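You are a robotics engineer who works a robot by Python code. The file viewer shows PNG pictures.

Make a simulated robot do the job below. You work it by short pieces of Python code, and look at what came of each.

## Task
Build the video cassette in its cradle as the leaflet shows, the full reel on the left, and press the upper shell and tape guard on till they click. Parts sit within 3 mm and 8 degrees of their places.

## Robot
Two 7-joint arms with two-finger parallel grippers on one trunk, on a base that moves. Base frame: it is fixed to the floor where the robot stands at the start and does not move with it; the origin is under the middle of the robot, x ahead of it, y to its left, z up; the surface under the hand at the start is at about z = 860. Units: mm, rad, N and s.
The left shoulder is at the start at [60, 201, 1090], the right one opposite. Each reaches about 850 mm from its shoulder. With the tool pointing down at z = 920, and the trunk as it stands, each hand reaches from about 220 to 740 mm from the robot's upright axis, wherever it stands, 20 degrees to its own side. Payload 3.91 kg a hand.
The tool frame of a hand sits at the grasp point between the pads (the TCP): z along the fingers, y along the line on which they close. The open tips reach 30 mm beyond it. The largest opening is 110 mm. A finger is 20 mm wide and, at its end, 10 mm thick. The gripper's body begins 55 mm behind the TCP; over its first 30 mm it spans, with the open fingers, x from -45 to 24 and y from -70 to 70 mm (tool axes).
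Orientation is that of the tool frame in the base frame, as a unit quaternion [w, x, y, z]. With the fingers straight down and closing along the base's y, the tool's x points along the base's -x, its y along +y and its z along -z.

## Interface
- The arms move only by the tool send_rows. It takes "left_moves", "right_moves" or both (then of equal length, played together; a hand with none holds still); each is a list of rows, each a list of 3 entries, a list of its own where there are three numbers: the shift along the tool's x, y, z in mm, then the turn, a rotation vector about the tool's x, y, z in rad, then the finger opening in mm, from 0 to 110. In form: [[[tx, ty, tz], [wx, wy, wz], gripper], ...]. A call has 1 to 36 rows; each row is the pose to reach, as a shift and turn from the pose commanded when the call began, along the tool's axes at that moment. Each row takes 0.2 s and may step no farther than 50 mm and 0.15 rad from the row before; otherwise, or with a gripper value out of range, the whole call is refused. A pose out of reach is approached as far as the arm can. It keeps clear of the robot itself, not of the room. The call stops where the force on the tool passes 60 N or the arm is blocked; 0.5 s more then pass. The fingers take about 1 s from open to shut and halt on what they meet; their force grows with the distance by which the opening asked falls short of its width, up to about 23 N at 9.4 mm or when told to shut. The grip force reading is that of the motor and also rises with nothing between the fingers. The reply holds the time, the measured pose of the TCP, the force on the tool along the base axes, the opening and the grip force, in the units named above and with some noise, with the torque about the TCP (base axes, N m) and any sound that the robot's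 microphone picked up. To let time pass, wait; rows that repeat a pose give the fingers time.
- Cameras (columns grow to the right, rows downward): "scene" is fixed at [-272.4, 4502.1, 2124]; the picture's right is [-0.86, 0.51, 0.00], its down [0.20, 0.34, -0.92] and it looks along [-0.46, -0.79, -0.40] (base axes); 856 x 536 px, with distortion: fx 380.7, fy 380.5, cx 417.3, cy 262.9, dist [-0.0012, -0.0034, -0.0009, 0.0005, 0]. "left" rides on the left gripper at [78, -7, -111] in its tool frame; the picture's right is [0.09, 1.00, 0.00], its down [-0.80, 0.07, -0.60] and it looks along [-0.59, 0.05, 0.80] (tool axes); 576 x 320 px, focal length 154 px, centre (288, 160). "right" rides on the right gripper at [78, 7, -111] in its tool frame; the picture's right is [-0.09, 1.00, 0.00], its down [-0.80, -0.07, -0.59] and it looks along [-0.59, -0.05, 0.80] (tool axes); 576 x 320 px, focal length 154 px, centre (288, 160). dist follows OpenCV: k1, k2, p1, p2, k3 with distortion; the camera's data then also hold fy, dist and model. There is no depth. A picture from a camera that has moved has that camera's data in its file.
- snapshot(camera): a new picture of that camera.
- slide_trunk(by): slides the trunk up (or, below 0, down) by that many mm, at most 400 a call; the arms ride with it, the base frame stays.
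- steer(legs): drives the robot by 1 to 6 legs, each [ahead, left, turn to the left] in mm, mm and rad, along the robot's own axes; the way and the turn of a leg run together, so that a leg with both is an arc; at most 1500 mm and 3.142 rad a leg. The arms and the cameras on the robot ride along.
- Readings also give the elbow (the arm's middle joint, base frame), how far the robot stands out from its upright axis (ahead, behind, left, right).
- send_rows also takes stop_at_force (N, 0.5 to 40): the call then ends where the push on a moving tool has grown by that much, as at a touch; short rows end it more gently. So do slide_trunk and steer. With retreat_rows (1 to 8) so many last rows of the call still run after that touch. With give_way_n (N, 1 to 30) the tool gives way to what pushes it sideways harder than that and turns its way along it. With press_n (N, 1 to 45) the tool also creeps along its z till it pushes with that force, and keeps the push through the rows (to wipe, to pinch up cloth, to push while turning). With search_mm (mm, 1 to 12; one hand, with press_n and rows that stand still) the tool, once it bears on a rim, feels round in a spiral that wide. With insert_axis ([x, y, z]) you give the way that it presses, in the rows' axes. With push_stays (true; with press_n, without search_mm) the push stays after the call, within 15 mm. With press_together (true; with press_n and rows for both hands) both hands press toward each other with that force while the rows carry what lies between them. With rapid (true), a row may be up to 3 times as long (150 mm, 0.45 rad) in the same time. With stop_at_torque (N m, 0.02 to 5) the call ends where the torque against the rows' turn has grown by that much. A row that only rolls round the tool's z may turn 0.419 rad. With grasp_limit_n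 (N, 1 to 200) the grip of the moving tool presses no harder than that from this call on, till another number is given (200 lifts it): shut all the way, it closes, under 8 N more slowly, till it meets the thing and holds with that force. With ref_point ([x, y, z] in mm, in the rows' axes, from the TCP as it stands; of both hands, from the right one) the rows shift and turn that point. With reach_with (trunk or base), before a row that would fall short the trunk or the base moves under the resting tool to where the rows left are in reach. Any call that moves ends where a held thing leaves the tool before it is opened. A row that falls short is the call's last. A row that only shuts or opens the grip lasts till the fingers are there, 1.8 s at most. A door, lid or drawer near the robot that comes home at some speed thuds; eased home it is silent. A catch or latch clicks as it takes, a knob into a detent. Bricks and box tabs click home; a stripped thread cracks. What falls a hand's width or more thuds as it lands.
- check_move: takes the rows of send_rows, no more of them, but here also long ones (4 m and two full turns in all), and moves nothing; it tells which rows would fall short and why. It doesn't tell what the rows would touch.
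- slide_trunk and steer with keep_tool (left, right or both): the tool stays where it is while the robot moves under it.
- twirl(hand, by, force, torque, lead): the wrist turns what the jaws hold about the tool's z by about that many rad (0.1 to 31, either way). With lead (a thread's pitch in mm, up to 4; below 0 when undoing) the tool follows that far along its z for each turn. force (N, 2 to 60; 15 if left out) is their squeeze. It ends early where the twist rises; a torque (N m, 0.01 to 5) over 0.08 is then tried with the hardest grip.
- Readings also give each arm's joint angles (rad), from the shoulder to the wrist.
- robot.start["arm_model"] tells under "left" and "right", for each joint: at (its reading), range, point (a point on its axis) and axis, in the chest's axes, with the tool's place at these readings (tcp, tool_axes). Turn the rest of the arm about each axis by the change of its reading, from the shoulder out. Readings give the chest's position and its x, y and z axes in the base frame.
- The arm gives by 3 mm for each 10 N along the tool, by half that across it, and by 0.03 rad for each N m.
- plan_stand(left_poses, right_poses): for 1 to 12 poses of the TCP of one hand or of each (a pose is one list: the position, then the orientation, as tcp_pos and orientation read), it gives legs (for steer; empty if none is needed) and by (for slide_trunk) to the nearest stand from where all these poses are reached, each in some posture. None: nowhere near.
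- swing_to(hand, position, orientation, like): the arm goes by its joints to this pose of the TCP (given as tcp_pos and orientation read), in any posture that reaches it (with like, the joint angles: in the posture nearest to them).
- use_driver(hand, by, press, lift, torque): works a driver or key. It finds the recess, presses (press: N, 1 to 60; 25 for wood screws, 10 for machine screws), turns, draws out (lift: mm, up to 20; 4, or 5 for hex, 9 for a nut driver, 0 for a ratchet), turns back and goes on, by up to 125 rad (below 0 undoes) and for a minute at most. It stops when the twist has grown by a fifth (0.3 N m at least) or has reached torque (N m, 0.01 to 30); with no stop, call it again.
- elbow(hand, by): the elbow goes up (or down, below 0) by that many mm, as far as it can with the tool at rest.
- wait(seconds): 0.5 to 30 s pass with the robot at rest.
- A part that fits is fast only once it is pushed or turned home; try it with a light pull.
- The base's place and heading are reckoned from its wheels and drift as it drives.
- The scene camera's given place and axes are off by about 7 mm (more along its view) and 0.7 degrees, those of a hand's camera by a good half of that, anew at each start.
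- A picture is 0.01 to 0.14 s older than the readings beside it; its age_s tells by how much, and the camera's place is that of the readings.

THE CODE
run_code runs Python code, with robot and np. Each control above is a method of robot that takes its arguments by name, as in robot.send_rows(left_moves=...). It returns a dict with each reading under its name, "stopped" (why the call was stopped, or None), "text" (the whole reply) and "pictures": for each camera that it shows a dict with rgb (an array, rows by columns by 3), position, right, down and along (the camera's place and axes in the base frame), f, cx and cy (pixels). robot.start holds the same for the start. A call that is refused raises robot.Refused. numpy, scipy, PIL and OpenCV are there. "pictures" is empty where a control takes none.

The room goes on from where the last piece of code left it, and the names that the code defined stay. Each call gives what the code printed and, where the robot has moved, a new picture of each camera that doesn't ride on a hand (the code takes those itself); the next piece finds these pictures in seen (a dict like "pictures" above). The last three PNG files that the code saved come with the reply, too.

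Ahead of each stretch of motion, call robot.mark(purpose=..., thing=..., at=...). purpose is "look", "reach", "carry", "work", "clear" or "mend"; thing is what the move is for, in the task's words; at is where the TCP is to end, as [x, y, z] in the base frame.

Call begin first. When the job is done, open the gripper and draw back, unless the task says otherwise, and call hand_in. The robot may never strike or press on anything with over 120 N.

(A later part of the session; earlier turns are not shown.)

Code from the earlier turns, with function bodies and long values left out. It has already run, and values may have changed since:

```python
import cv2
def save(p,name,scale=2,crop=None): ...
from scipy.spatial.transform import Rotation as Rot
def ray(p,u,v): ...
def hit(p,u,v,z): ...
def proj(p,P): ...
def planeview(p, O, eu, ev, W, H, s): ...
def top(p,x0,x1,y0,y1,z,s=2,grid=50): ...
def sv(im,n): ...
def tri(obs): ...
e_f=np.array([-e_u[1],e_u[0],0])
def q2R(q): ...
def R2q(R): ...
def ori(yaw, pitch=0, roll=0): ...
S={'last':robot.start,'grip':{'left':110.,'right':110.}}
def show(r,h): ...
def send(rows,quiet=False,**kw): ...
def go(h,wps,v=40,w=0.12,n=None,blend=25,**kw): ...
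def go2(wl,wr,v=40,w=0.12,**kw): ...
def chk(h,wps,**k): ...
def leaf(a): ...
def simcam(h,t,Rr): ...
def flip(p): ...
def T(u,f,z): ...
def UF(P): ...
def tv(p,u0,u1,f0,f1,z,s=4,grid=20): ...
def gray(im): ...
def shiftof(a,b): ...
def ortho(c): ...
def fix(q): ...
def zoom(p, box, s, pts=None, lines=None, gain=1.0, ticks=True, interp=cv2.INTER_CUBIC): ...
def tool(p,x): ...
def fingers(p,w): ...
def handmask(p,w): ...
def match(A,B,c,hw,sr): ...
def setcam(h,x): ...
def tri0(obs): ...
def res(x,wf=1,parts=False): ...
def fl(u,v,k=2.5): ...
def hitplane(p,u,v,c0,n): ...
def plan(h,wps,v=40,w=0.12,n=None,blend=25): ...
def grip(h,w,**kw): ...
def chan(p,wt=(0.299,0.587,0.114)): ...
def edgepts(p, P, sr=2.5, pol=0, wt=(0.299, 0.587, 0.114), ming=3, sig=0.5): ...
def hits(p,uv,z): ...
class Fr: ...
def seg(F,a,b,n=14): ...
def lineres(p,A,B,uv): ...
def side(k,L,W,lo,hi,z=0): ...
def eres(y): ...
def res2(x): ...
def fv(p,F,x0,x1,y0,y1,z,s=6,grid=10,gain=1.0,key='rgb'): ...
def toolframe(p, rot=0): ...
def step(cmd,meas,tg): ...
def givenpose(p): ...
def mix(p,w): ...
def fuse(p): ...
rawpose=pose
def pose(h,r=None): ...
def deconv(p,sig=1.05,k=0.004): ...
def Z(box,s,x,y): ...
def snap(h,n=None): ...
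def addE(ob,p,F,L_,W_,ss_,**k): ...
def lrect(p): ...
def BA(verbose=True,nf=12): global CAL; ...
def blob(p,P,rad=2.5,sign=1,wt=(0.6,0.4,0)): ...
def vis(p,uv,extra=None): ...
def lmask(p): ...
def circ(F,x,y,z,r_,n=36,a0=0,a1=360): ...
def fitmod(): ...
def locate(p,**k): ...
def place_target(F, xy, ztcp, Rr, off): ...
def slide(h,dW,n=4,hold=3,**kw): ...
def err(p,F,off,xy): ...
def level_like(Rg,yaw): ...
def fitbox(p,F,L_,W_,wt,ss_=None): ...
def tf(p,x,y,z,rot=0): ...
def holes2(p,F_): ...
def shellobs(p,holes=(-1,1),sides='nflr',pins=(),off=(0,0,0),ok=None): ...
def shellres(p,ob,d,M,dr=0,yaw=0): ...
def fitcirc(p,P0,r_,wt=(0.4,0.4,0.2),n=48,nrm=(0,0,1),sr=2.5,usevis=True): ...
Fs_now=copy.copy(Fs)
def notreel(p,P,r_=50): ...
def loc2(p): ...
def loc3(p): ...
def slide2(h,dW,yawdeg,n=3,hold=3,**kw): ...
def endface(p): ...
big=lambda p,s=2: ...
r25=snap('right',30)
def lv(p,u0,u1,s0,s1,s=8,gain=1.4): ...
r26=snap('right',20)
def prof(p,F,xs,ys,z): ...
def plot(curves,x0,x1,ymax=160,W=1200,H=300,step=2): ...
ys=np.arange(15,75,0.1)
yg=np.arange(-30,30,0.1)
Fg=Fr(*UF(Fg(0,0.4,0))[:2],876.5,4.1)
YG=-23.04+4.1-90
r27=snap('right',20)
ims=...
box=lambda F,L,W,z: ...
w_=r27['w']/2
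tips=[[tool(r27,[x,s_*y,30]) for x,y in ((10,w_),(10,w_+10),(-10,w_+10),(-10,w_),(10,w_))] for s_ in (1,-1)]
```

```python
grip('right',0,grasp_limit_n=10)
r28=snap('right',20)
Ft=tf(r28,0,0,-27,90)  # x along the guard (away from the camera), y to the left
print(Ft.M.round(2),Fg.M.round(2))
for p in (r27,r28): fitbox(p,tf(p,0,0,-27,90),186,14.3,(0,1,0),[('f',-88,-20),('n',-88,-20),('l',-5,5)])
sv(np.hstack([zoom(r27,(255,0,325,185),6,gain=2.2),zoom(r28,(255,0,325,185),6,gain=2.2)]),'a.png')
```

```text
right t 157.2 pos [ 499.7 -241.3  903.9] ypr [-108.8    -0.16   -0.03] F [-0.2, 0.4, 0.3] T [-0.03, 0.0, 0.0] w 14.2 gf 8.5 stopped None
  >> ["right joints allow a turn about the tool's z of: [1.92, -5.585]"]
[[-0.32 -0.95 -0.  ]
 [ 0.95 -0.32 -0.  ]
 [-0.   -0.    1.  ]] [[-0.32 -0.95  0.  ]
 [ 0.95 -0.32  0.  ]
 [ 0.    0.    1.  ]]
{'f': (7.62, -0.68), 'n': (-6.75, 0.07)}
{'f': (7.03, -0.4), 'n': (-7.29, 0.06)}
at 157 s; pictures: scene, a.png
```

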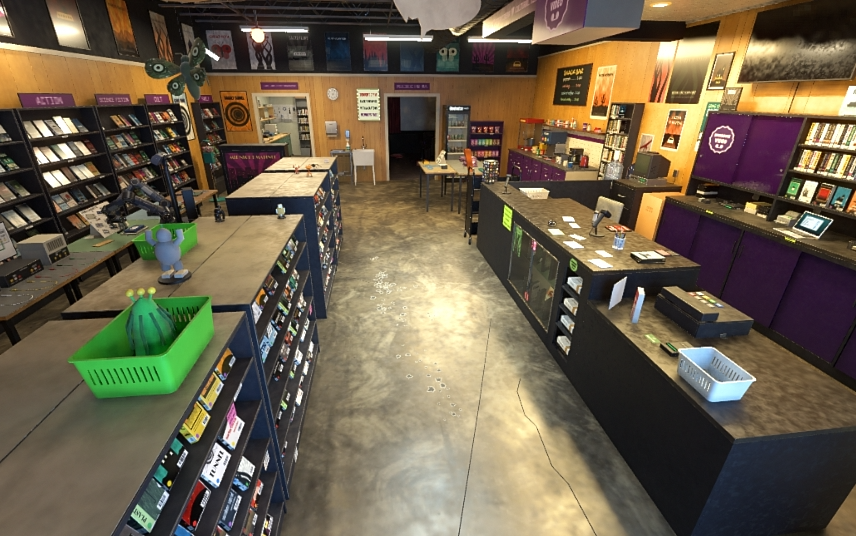

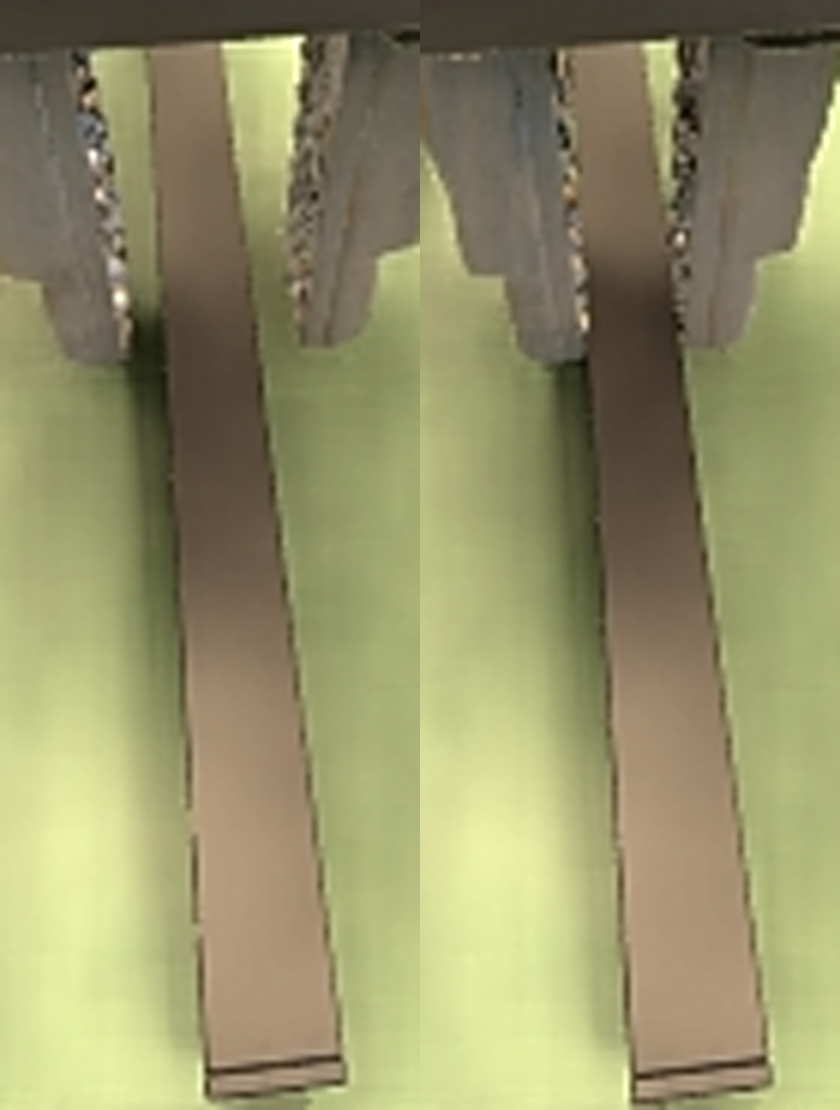

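```python
def profx(p,F,xs,ys,z):
    X,Y=np.meshgrid(xs,ys); P=np.array([F(x,y,z) for x,y in zip(X.ravel(),Y.ravel())]); uv=proj(p,P).astype(np.float32)-0.5
    v=cv2.remap(p['f32'].astype(np.float32),uv[:,0].reshape(X.shape),uv[:,1].reshape(X.shape),cv2.INTER_CUBIC); return v.mean(0)
YP=-23.04+Fs_now.a+90
Rp=ori(YP,2); GOFF=(0,1.0,-27)
Ptar=place_target(Fs_now,(3,47.3),62,Rp,GOFF)
robot.mark(purpose='carry',thing='tape guard',at=Fs_now(1,44.8,44.5).round(1).tolist())
P0,R0=pose('right')
go('right',[(P0+[0,0,14]-e_f*2,R0,0)],n=2)
r29=snap('right',20)
fitbox(r29,tf(r29,0,0,-27,90),186,14.3,(0,1,0),[('f',-88,-20),('n',-88,-20)])
xs=np.arange(-100,-80,0.05)
sv(np.vstack([plot([(xs,profx(p,tf(p,0,0,-27,90),xs,np.arange(-5,5,0.3),0))],-100,-80,140,step=1) for p in (r28,r29)]),'b.png')
sv(np.hstack([zoom(r28,(255,0,325,185),6,gain=2.2),zoom(r29,(255,0,325,185),6,gain=2.2)]),'a.png')
P0,R0=pose('right')
wps=[(T(4,-62,962),ori(-100),0),(T(-8,-110,972),ori(-45),0),(T(-18,-126,970),ori(20,1),0),(Ptar+[0,0,14],Rp,0),(Ptar,Rp,0)]
chk('right',wps,v=25,w=0.125,blend=14)
for rw in plan('right',wps,v=25,w=0.125,blend=14):
    P=P0+R0.apply(rw[0]); Rr=R0*Rot.from_rotvec(rw[1]); print(UF(P).round(0),UF(P+Rr.apply([94,0,44])).round(0),UF(P+Rr.apply([-94,0,44])).round(0),rw[2])
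```

```text
right t 158.0 pos [ 497.9 -242.2  918. ] ypr [-108.8    -0.16   -0.03] F [-0.5, -0.1, -0.5] T [0.01, 0.0, 0.01] w 14.2 gf 8.3 stopped None
  >> ["right joints allow a turn about the tool's z of: [1.92, -5.585]"]
{'f': (7.56, 0.19), 'n': (-7.23, 0.12)}
28 every row is in reach
[  9. -45. 925.] [-85. -55. 881.] [102. -36. 881.] 0.0
[  7. -52. 940.] [-86. -66. 896.] [100. -38. 896.] 0.0
[  5. -59. 954.] [-87. -81. 910.] [ 96. -38. 910.] 0.0
[  3. -66. 961.] [-85. -98. 917.] [ 91. -33. 917.] 0.0
[  1. -74. 964.] [ -83. -117.  920.] [ 85. -31. 920.] 0.0
[ -1. -81. 966.] [ -78. -134.  922.] [ 77. -28. 922.] 0.0
[ -2. -87. 967.] [ -73. -149.  923.] [ 68. -25. 923.] 0.0
[ -4. -93. 968.] [ -66. -164.  924.] [ 58. -23. 924.] 0.0
[ -5. -99. 970.] [ -58. -176.  926.] [ 48. -21. 926.] 0.0
[  -6. -103.  970.] [ -49. -186.  926.] [ 37. -19. 926.] 0.0
[  -8. -107.  971.] [ -40. -195.  927.] [ 25. -18. 927.] 0.0
[  -9. -110.  971.] [ -30. -201.  927.] [ 12. -18. 927.] 0.0
[ -10. -113.  971.] [ -20. -206.  927.] [ -0. -19. 928.] 0.0
[ -11. -115.  971.] [ -10. -209.  927.] [-13. -21. 928.] 0.0
[ -13. -117.  971.] [   1. -210.  926.] [-26. -24. 928.] 0.0
[ -14. -119.  971.] [  11. -209.  926.] [-39. -28. 928.] 0.0
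[ -15. -121.  971.] [  21. -208.  925.] [-51. -34. 928.] 0.0
[ -16. -123.  970.] [  30. -204.  925.] [-63. -40. 927.] 0.0
[ -17. -124.  970.] [  39. -199.  924.] [-73. -48. 927.] 0.0
[ -18. -125.  969.] [  47. -193.  923.] [-83. -57. 927.] 0.0
[ -18. -126.  968.] [  54. -185.  922.] [-92. -66. 926.] 0.0
[ -19. -127.  967.] [  60. -177.  921.] [-99. -76. 925.] 0.0
[ -19. -127.  966.] [  65. -167.  919.] [-105.  -87.  924.] 0.0
[ -19. -128.  964.] [  69. -157.  918.] [-110.  -98.  923.] 0.0
[ -20. -129.  961.] [  71. -146.  915.] [-113. -110.  920.] 0.0
[ -20. -129.  958.] [  72. -135.  911.] [-115. -122.  917.] 0.0
[ -20. -129.  955.] [  73. -130.  908.] [-115. -128.  915.] 0.0
[ -20. -129.  947.] [  73. -130.  900.] [-115. -128.  906.] 0.0
at 158 s; pictures: scene, b.png, a.png
```

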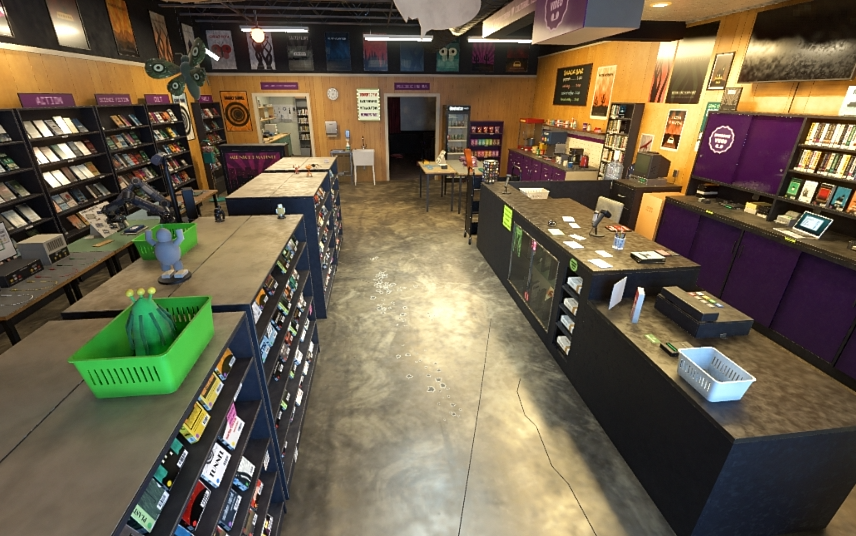

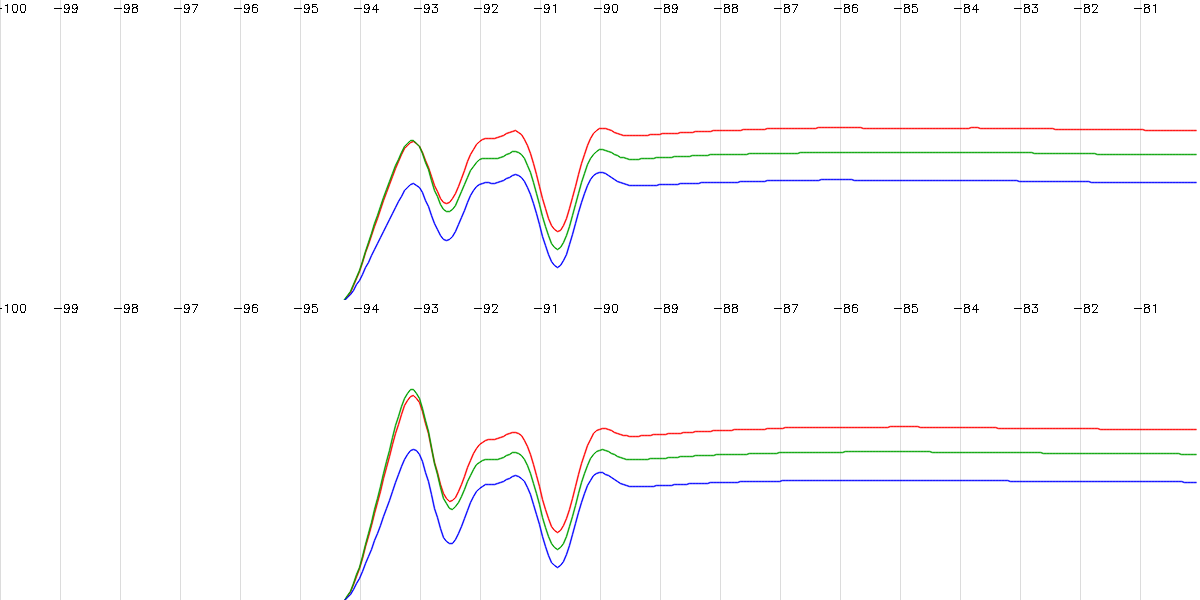

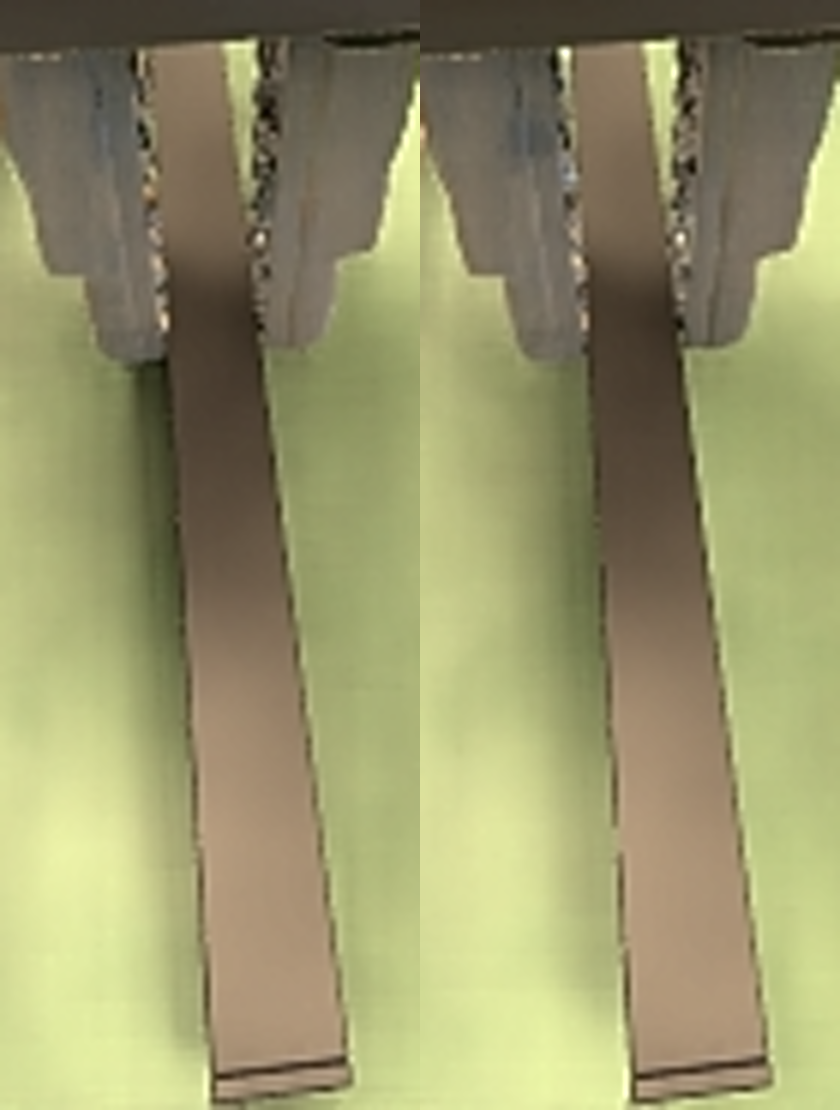

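```python
go('right',wps,v=25,w=0.125,blend=14)
r30=snap('right',20); l65=snap('left')
fitbox(r30,tf(r30,0,0,-27,90),186,14.3,(0.3,0.3,0.4),[('f',-88,-20),('n',-88,-20)])
sv(np.vstack([big(r30),big(l65)]),'a.png')
sv(np.vstack([zoom(l65,(225,100,355,190),9,gain=1.8),zoom(r30,(230,0,360,60),9,gain=1.8)]),'b.png')
def gpts(p):
    G=tf(p,0,0,-27,90)
    for nm,x in (('right cheek',-90.7),('left cheek',93.6)): print(nm,'top',Fs_now.inv(G(x,0,0)).round(2),'bottom',Fs_now.inv(G(x,0,-16.7)).round(2))
gpts(r30)
```

```text
right t 164.1 pos [ 429.3 -179.9  947.5] ypr [66.34  2.13 -0.3 ] F [1.3, -0.2, -0.2] T [-0.02, 0.02, 0.01] w 14.2 gf 8.7 stopped None
  >> ["right joints allow a turn about the tool's z of: [5.061, -2.793]"]
{'f': (7.22, 0.31), 'n': (-7.18, 0.05)}
right cheek top [94.45 46.58 32.25] bottom [93.84 46.67 15.57]
left cheek top [-89.73  46.    39.02] bottom [-90.34  46.09  22.33]
at 164 s; pictures: scene, a.png, b.png
```

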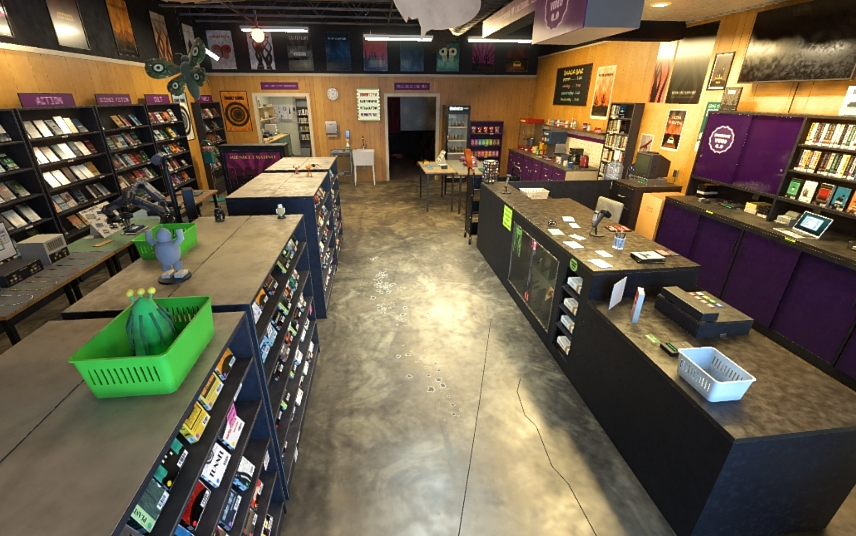

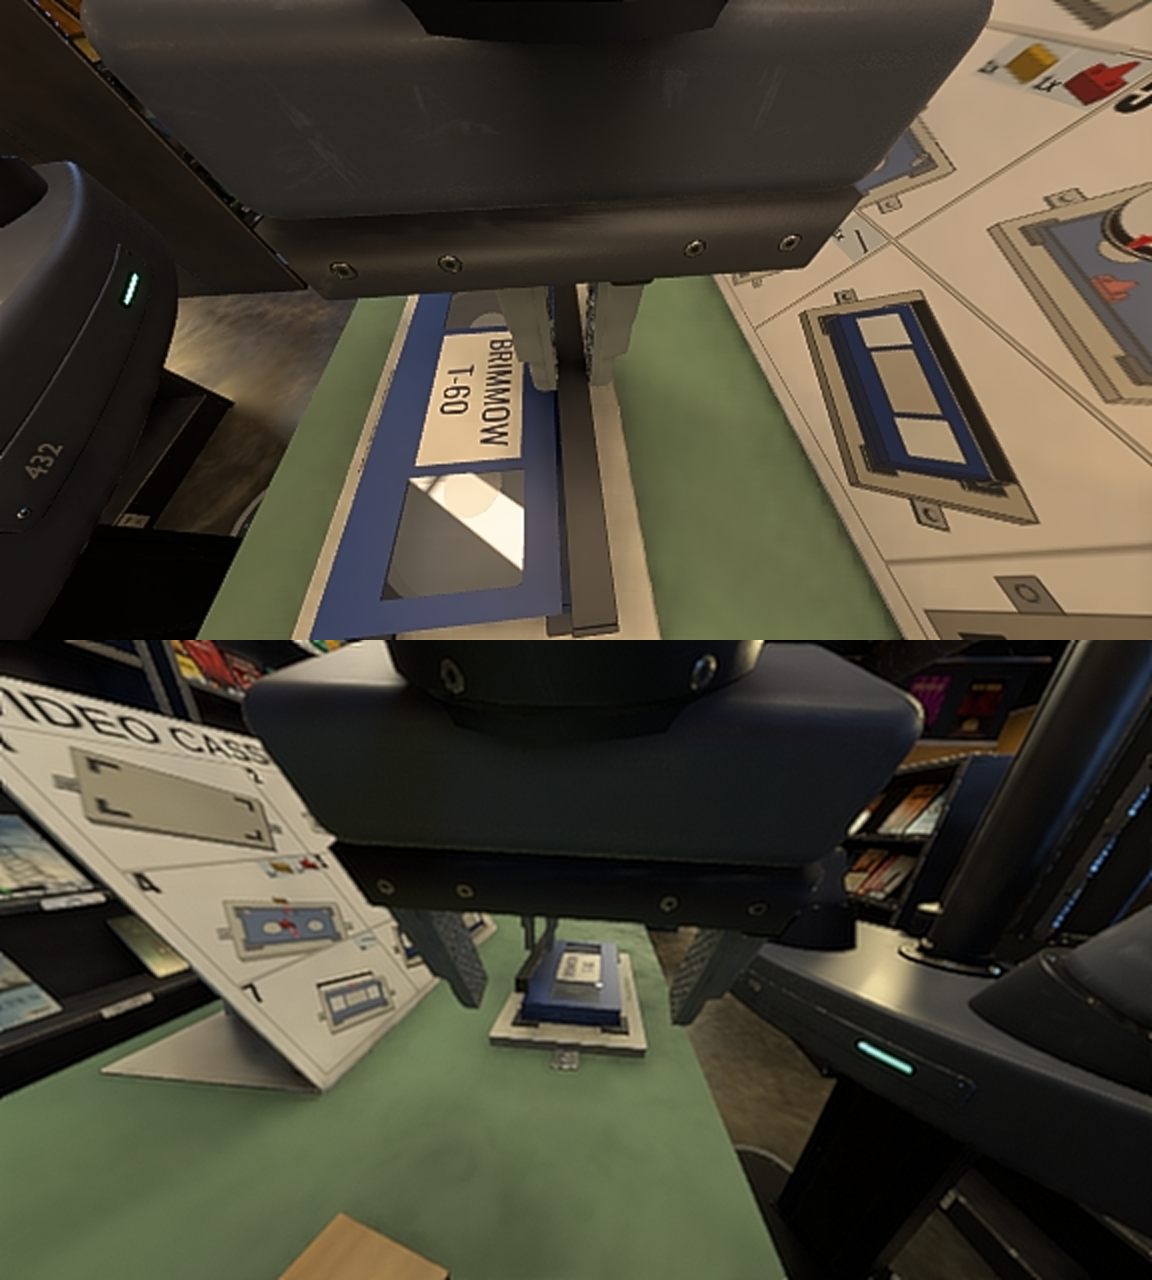

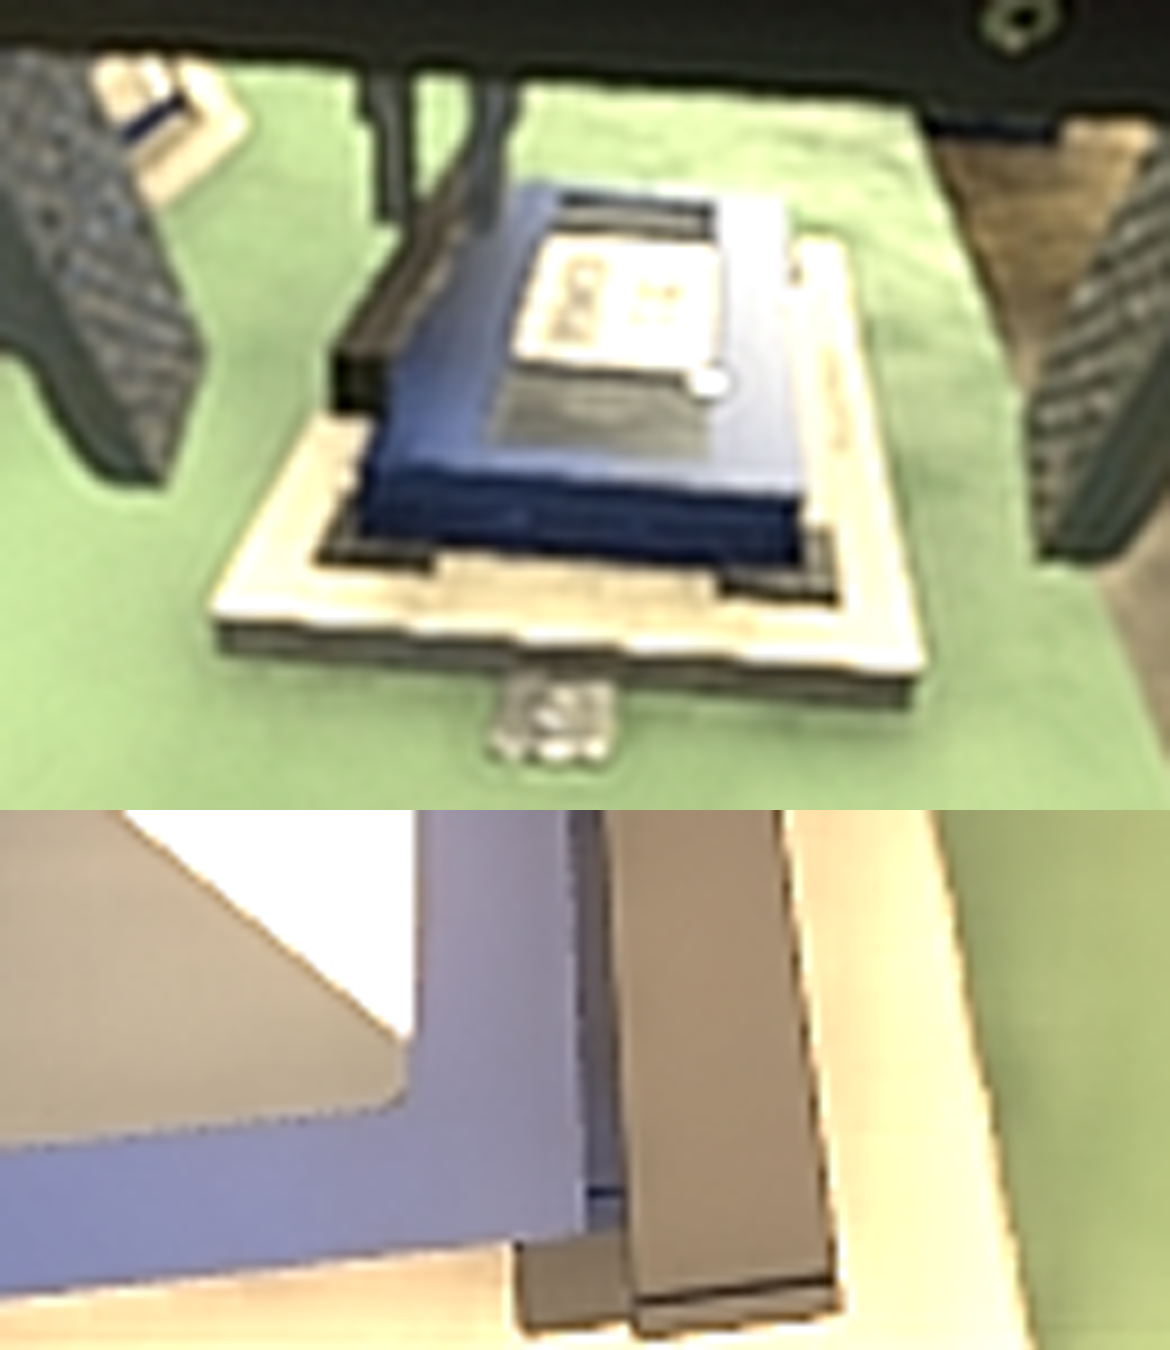

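```python
xs=np.arange(80,100,0.05); ys2=np.arange(15,60,0.05)
print(Fs_now.inv(np.array(r30['position'])))
ims=[plot([(xs,profx(r30,Fs_now,xs,np.arange(0,30,0.3),13))],80,100,200,step=1,H=250),
     plot([(xs,profx(r30,Fs_now,xs,np.arange(36.5,38.5,0.2),13))],80,100,200,step=1,H=250),
     plot([(ys2,prof(r30,Fs_now,np.arange(60,85,0.5),ys2,13))],15,60,200,step=1,H=250),
     plot([(ys2,prof(r30,Fs_now,np.arange(5,30,0.5),ys2,13))],15,60,200,step=1,H=250)]
sv(np.vstack(ims),'b.png')
row=[fv(r30,Fs_now,70,102,25,60,13,16,5,2.0),fv(r26,Fs_now,70,102,25,60,10.6,16,5,2.0),fv(r27,Fs_now,70,102,25,60,10.6,16,5,2.0)]
sv(np.hstack(row),'a.png')
for k in range(9,25):
    p=globals()['r%d'%k]; print(k,UF(p['position']).round(0),UF(p['tcp'][0]).round(0),p.get('w'))
```

```text
[ 79.788  41.776 166.475]
9 [  47. -182. 1013.] [ -25. -177.  907.] None
10 [  47. -182. 1012.] [ -25. -177.  906.] 110
11 [  60. -184. 1094.] [ -11. -178.  988.] 110
12 [ 355. -173. 1098.] [ 285. -157.  991.] 110
13 [ 352. -179. 1030.] [ 283. -162.  924.] 110.2
14 [ 351. -181. 1002.] [ 282. -164.  896.] 110.2
15 [ 351. -181. 1003.] [ 281. -164.  897.] 100.0
16 [ -96. -169. 1053.] [ -24. -174.  946.] 100.0
17 [ -96. -172. 1032.] [ -25. -177.  926.] 100.0
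18 [ -96. -172. 1028.] [ -25. -177.  922.] 100.0
19 [ -97. -173. 1027.] [ -25. -178.  920.] 100.0
20 [ -97. -173. 1027.] [ -25. -178.  920.] 100.0
21 [ -97. -173. 1027.] [ -25. -178.  920.] 100.0
22 [ -96. -173. 1031.] [ -25. -178.  924.] 100.0
23 [ -96. -172. 1026.] [ -25. -177.  920.] 100.0
24 [ -96. -171. 1026.] [ -25. -177.  919.] 109.9
at 164 s; pictures: b.png, a.png
```

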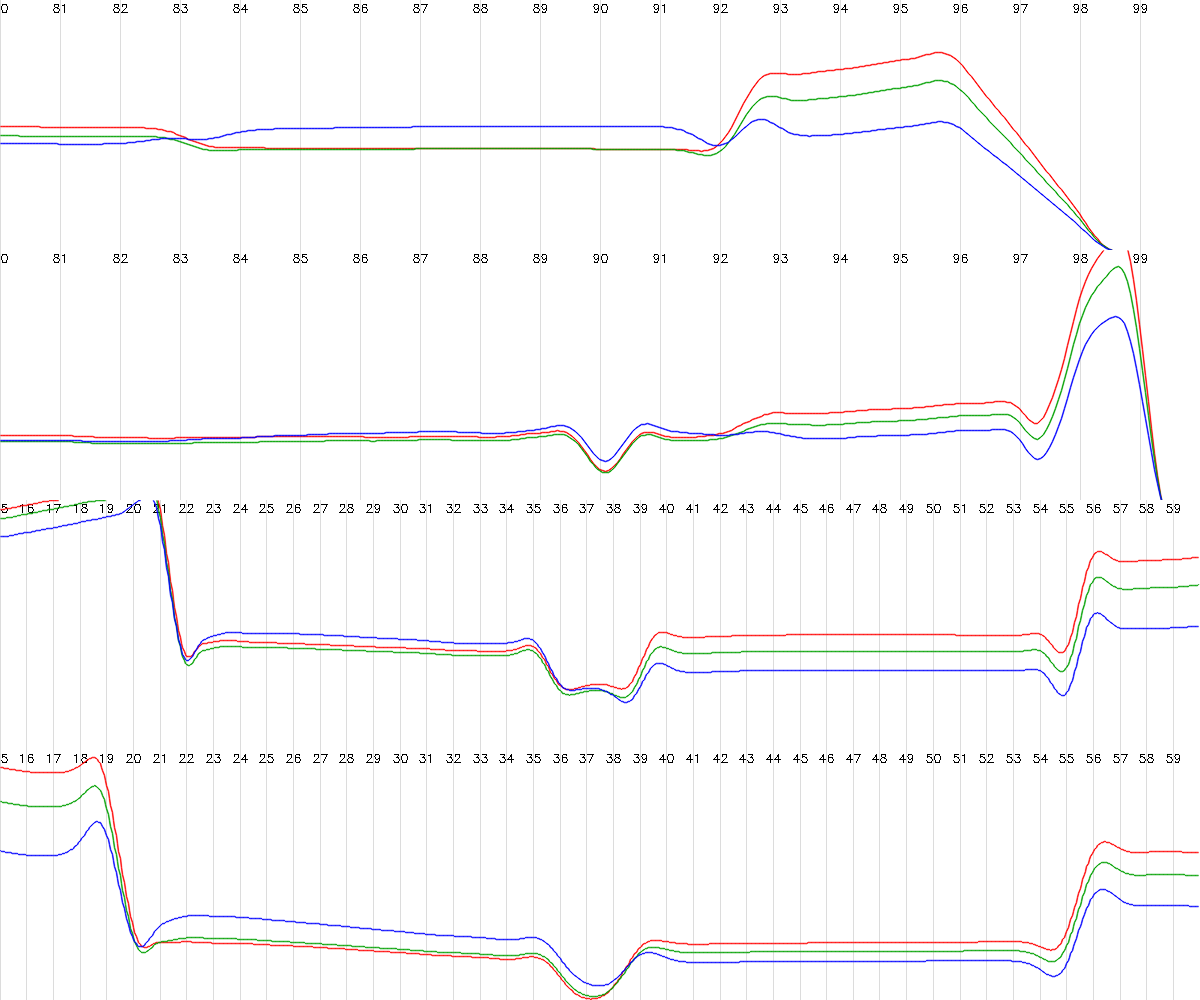

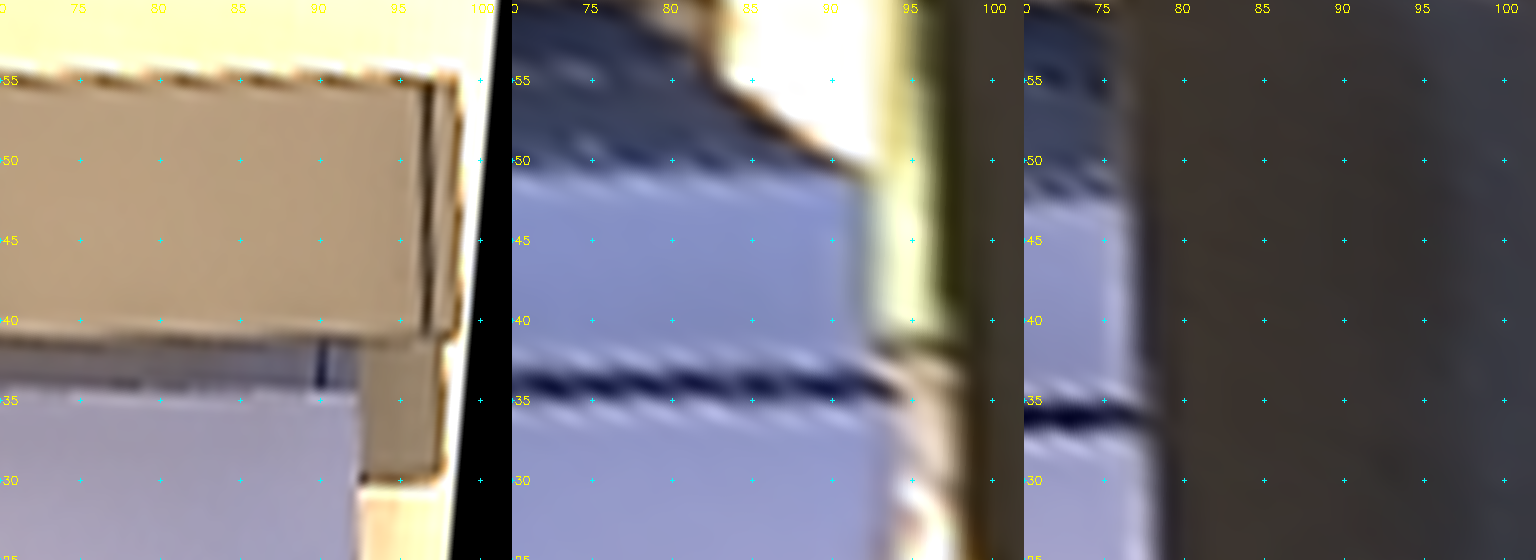

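```python
def loc4(p):
    Ftop=Fr(*UF(Fs_now(0,0,13)),Fs_now.a)
    a=fitbox(p,Fr(*UF(Fs_now(0,-1.2,13)),Fs_now.a),184.4,100.2,(1,0,0),[('n',-70,80),('r',-20,27)])
    b=fitbox(p,Fr(*UF(Fs_now(0,-1.2,13)),Fs_now.a),184.4,74.4,(0.3,0.3,0.4),[('f',35,88)])
    yaw=a['n'][1]
    F=Fr(*UF(Fs_now(0,0,0)),Fs_now.a+yaw)
    dx=F.inv(Ftop(a['r'][0],3.5,0))[0]-91.9; dy=F.inv(Ftop(61.5,b['f'][0]-1.2,0))[1]-37.3 if 'f' in b else 0
    dyn=F.inv(Ftop(5,a['n'][0]-1.2,0))[1]+50.5
    print('dx',round(dx,2),'dy riser',round(dy,2),'dy near',round(dyn,2),'yaw',yaw)
    F=Fr(*UF(F(dx,dy,0)),F.a)
    G=tf(p,0,0,-27,90)
    for nm,x in (('right cheek',-90.7),('left cheek',93.6)): print(nm,'top',F.inv(G(x,0,0)).round(2),'bottom',F.inv(G(x,0,-16.7)).round(2))
    return F
F30=loc4(r30)
sv(fv(r30,F30,-100,102,-60,60,13,7,10,1.6),'a.png')
```

```text
{'n': (-51.11, -0.3), 'r': (92.27, -0.34)}
{'f': (36.9, -0.4)}
dx 0.35 dy riser -1.28 dy near -1.78 yaw -0.3
right cheek top [93.85 48.36 32.25] bottom [93.24 48.44 15.57]
left cheek top [-90.32  46.81  39.02] bottom [-90.93  46.89  22.33]
at 164 s; pictures: a.png
```

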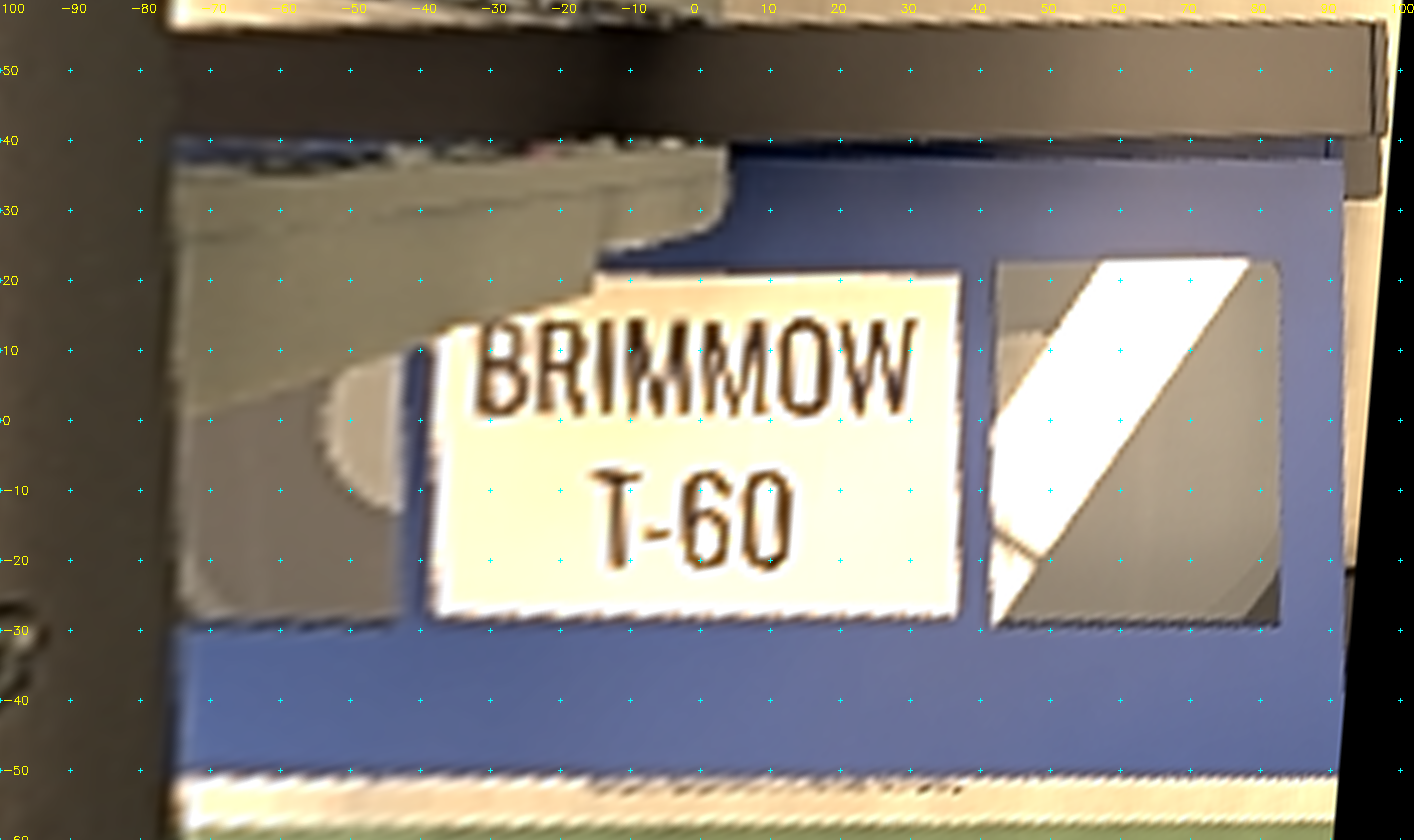

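```python
def rel(h,F,steps,**kw):
    # steps: (dx,dy,dz in F, yaw deg about F z, pitch deg about F y), all from the commanded pose
    Rr=pose(h)[1]; g=S['grip'][h]; rows=[]
    for s_ in steps:
        d=Rr.inv().apply(np.array(s_[:3])@F.M); w_=Rr.inv().apply(np.radians(s_[3])*F.M[2]+np.radians(s_[4])*F.M[1])
        rows.append([d.tolist(),w_.tolist(),float(s_[5]) if len(s_)>5 else g])
    return send({h:rows},**kw)
rel('right',F30,[(0.3,-0.6,-3,-0.55,0),(0.3,-1.0,-6,-0.55,0),(0,-1.2,-8.5,-0.55,0),(-1.2,-1.2,-9,-0.55,0)],stop_at_force=4)
r31=snap('right',20); l66=snap('left')
fitbox(r31,tf(r31,0,0,-27,90),186,14.3,(0.3,0.3,0.4),[('f',-88,-20),('n',-88,-20)])
F31=loc4(r31)
sv(np.vstack([zoom(l66,(225,100,355,190),9,gain=1.8),zoom(r31,(230,0,360,60),9,gain=1.8)]),'b.png')
xs=np.arange(-100,-80,0.05)
sv(np.vstack([plot([(xs,profx(p,tf(p,0,0,-27,90),xs,np.arange(-5,5,0.3),0))],-100,-80,140,step=1,H=200) for p in (r29,r30,r31)]),'a.png')
```

```text
right t 165.2 pos [ 429.4 -178.7  937.6] ypr [65.83  2.04 -0.23] F [-0.7, -0.1, -0.2] T [-0.01, 0.01, 0.01] w 14.2 gf 7.9 stopped None
  >> ["right joints allow a turn about the tool's z of: [5.061, -2.793]"]
{'f': (7.46, 0.93), 'n': (-7.19, 0.05)}
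{'n': (-50.17, -0.46), 'r': (92.74, -0.26)}
{'f': (37.93, -0.39)}
dx 0.81 dy riser -0.08 dy near -0.83 yaw -0.46
right cheek top [92.85 46.6  22.78] bottom [92.26 46.67  6.09]
left cheek top [-91.33  46.45  29.34] bottom [-91.92  46.52  12.65]
at 165 s; pictures: scene, b.png, a.png
```

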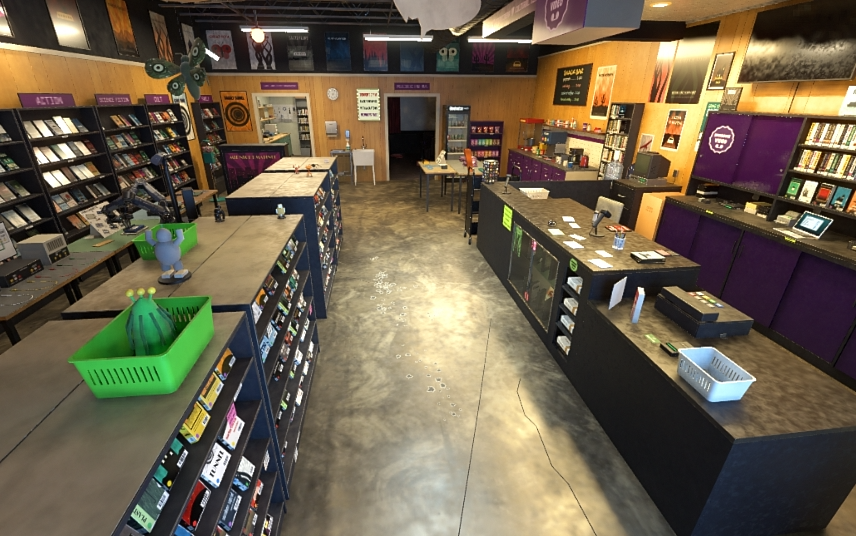

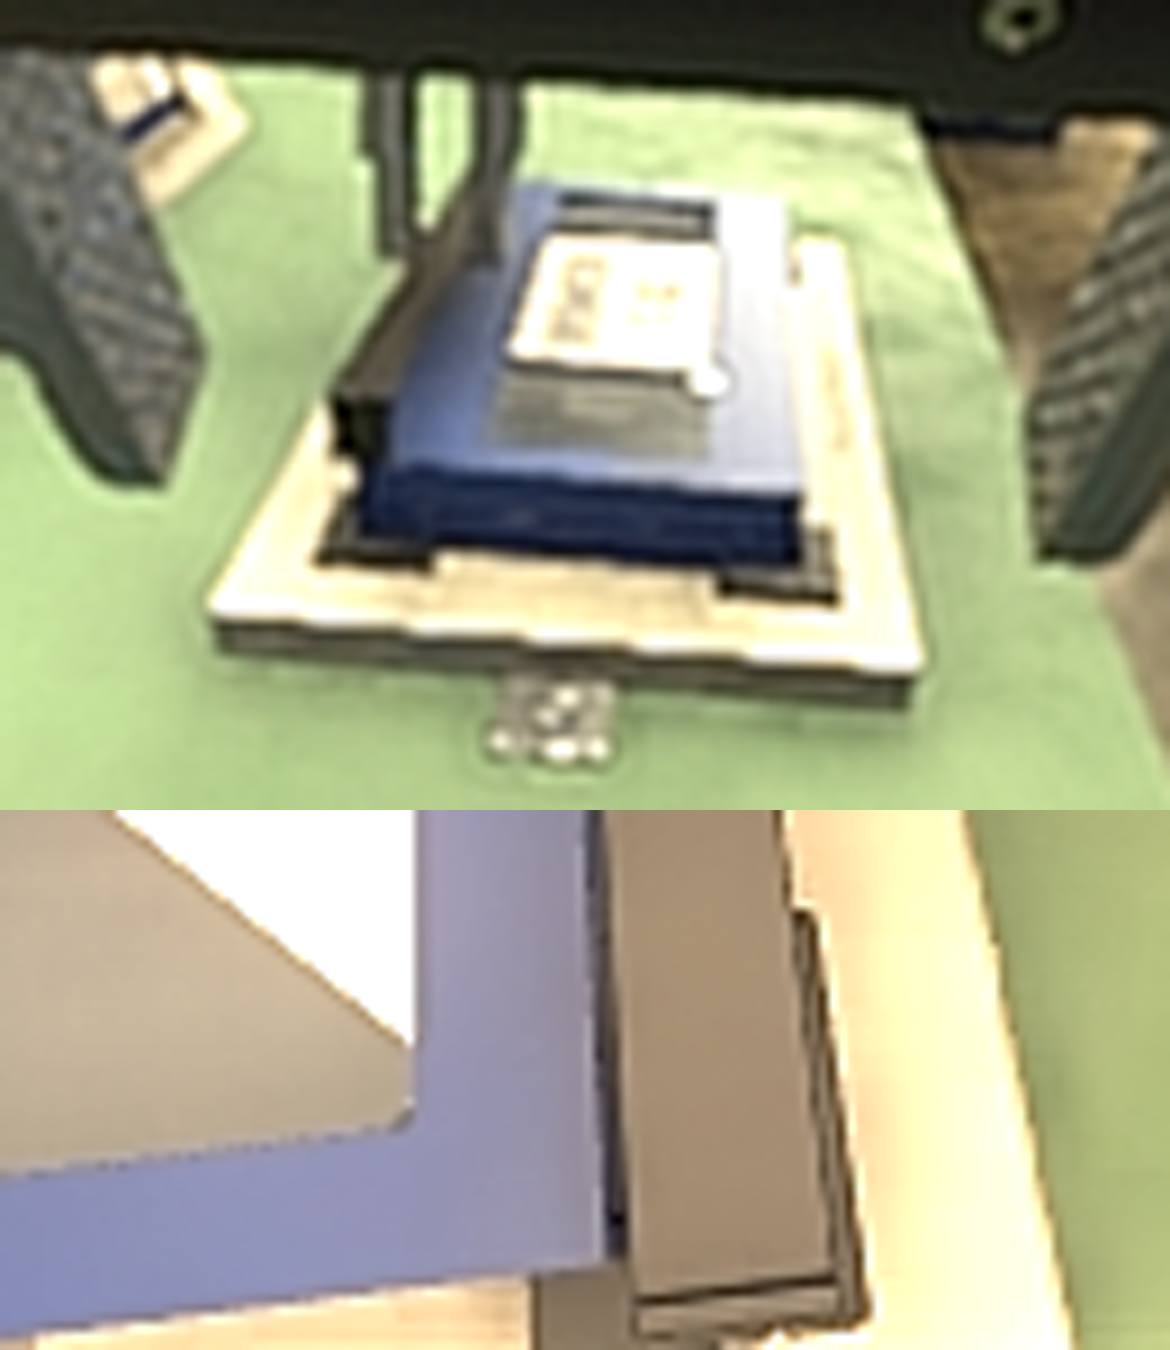

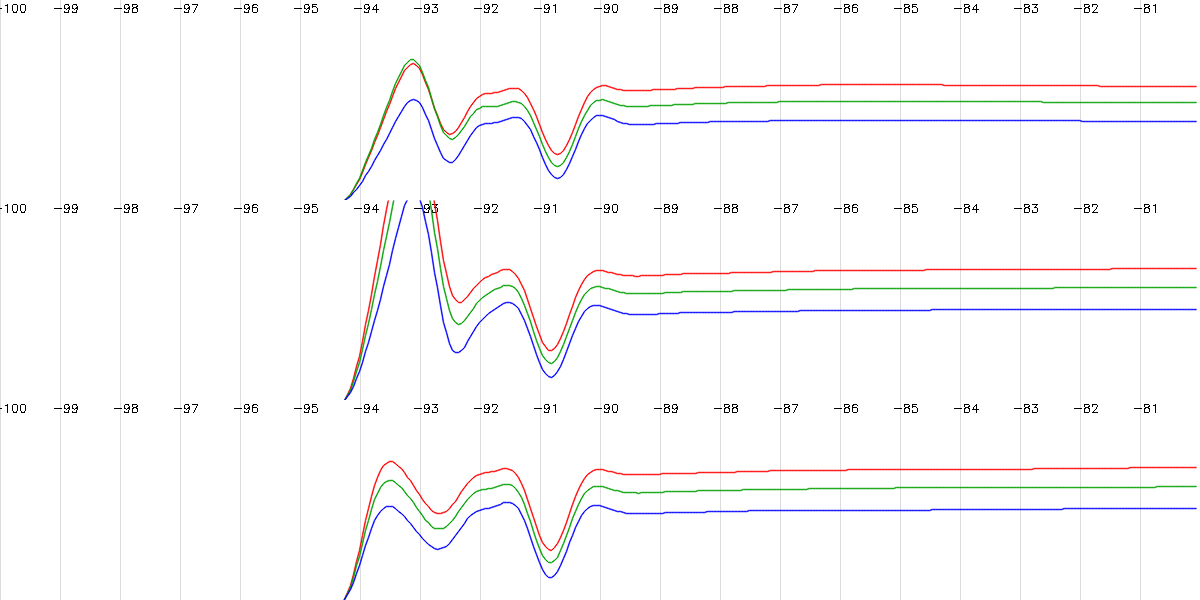

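```python
rel('right',F31,[(-0.8,0,-0.3,0,-0.15),(-1.5,0,-2.1,0,-1.0),(-2.15,-0.3,-4.3,0,-2.05),(-2.15,-1.5,-6.0,0,-2.05)],stop_at_force=4)
r32=snap('right',20); l67=snap('left')
fitbox(r32,tf(r32,0,0,-27,90),186,14.3,(0.3,0.3,0.4),[('f',-65,-20),('n',-88,-20)])
F32=loc4(r32)
sv(np.vstack([zoom(l67,(225,100,355,190),9,gain=1.8),zoom(r32,(230,0,360,60),9,gain=1.8)]),'b.png')
sv(np.vstack([plot([(xs,profx(p,tf(p,0,0,-27,90),xs,np.arange(-5,5,0.3),0))],-100,-80,140,step=1,H=200) for p in (r31,r32)]),'a.png')
sv(fv(r32,F32,-100,102,-60,60,13,7,10,1.6),'r.png')
```

```text
right t 166.6 pos [ 428.3 -176.6  930.1] ypr [65.76 -0.06 -0.1 ] F [-0.7, 0.5, 0.4] T [-0.01, -0.02, 0.0] w 14.2 gf 8.2 stopped None
  >> ["right joints allow a turn about the tool's z of: [5.061, -2.793]"]
{'f': (7.93, -0.35), 'n': (-7.03, -0.45)}
{'n': (-49.94, -0.19)}
{'f': (37.72, 0.35)}
Traceback (most recent call last):
  File "code94", line 4, in <module>
    F32=loc4(r32)
  File "code92", line 7, in loc4
    dx=F.inv(Ftop(a['r'][0],3.5,0))[0]-91.9; dy=F.inv(Ftop(61.5,b['f'][0]-1.2,0))[1]-37.3 if 'f' in b else 0
                  ~^^^^^
KeyError: 'r'
at 167 s; pictures: scene
```

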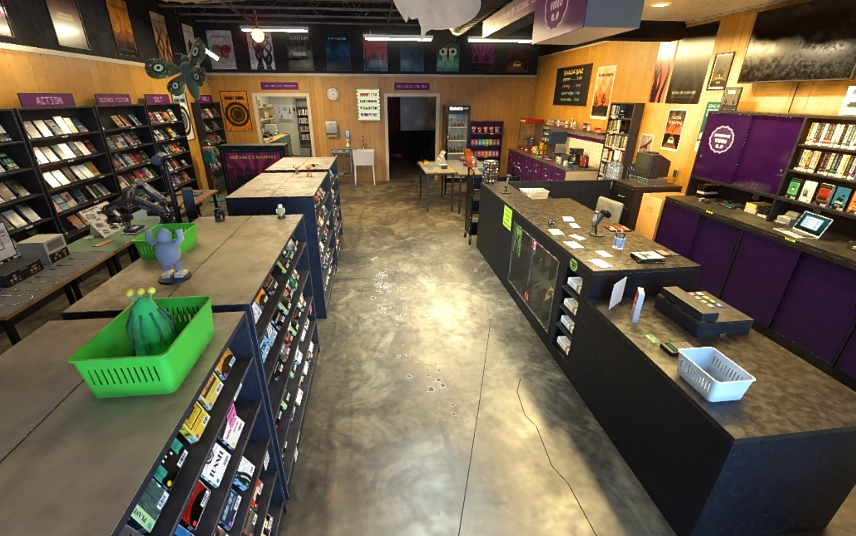

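```python
sv(np.vstack([zoom(l67,(225,100,355,190),9,gain=1.8),zoom(r32,(230,0,360,60),9,gain=1.8)]),'b.png')
sv(np.vstack([plot([(xs,profx(p,tf(p,0,0,-27,90),xs,np.arange(-5,5,0.3),0))],-100,-80,140,step=1,H=200) for p in (r31,r32)]+
 [plot([(ys2,prof(r32,F31,np.arange(a_,b_,0.5),ys2,13))],15,60,200,step=1,H=220) for a_,b_ in ((60,85),(10,35))]),'a.png')
sv(fv(r32,F31,-100,102,-60,60,13,7,10,1.6),'r.png')
G=tf(r32,0,0,-27,90)
for nm,x in (('right cheek',-90.8),('left cheek',93.6)): print(nm,'top',F31.inv(G(x,0,0)).round(2),'bottom',F31.inv(G(x,0,-16.7)).round(2))
print(F31.inv(np.array(r32['position'])),F31.inv(r32['tcp'][0]))
```

```text
right cheek top [91.49 45.09 18.8 ] bottom [91.49 45.13  2.1 ]
left cheek top [-92.91  44.93  18.8 ] bottom [-92.91  44.98   2.1 ]
[ 71.795  40.67  152.405] [ 0.69  44.942 45.8  ]
at 167 s; pictures: b.png, a.png, r.png
```

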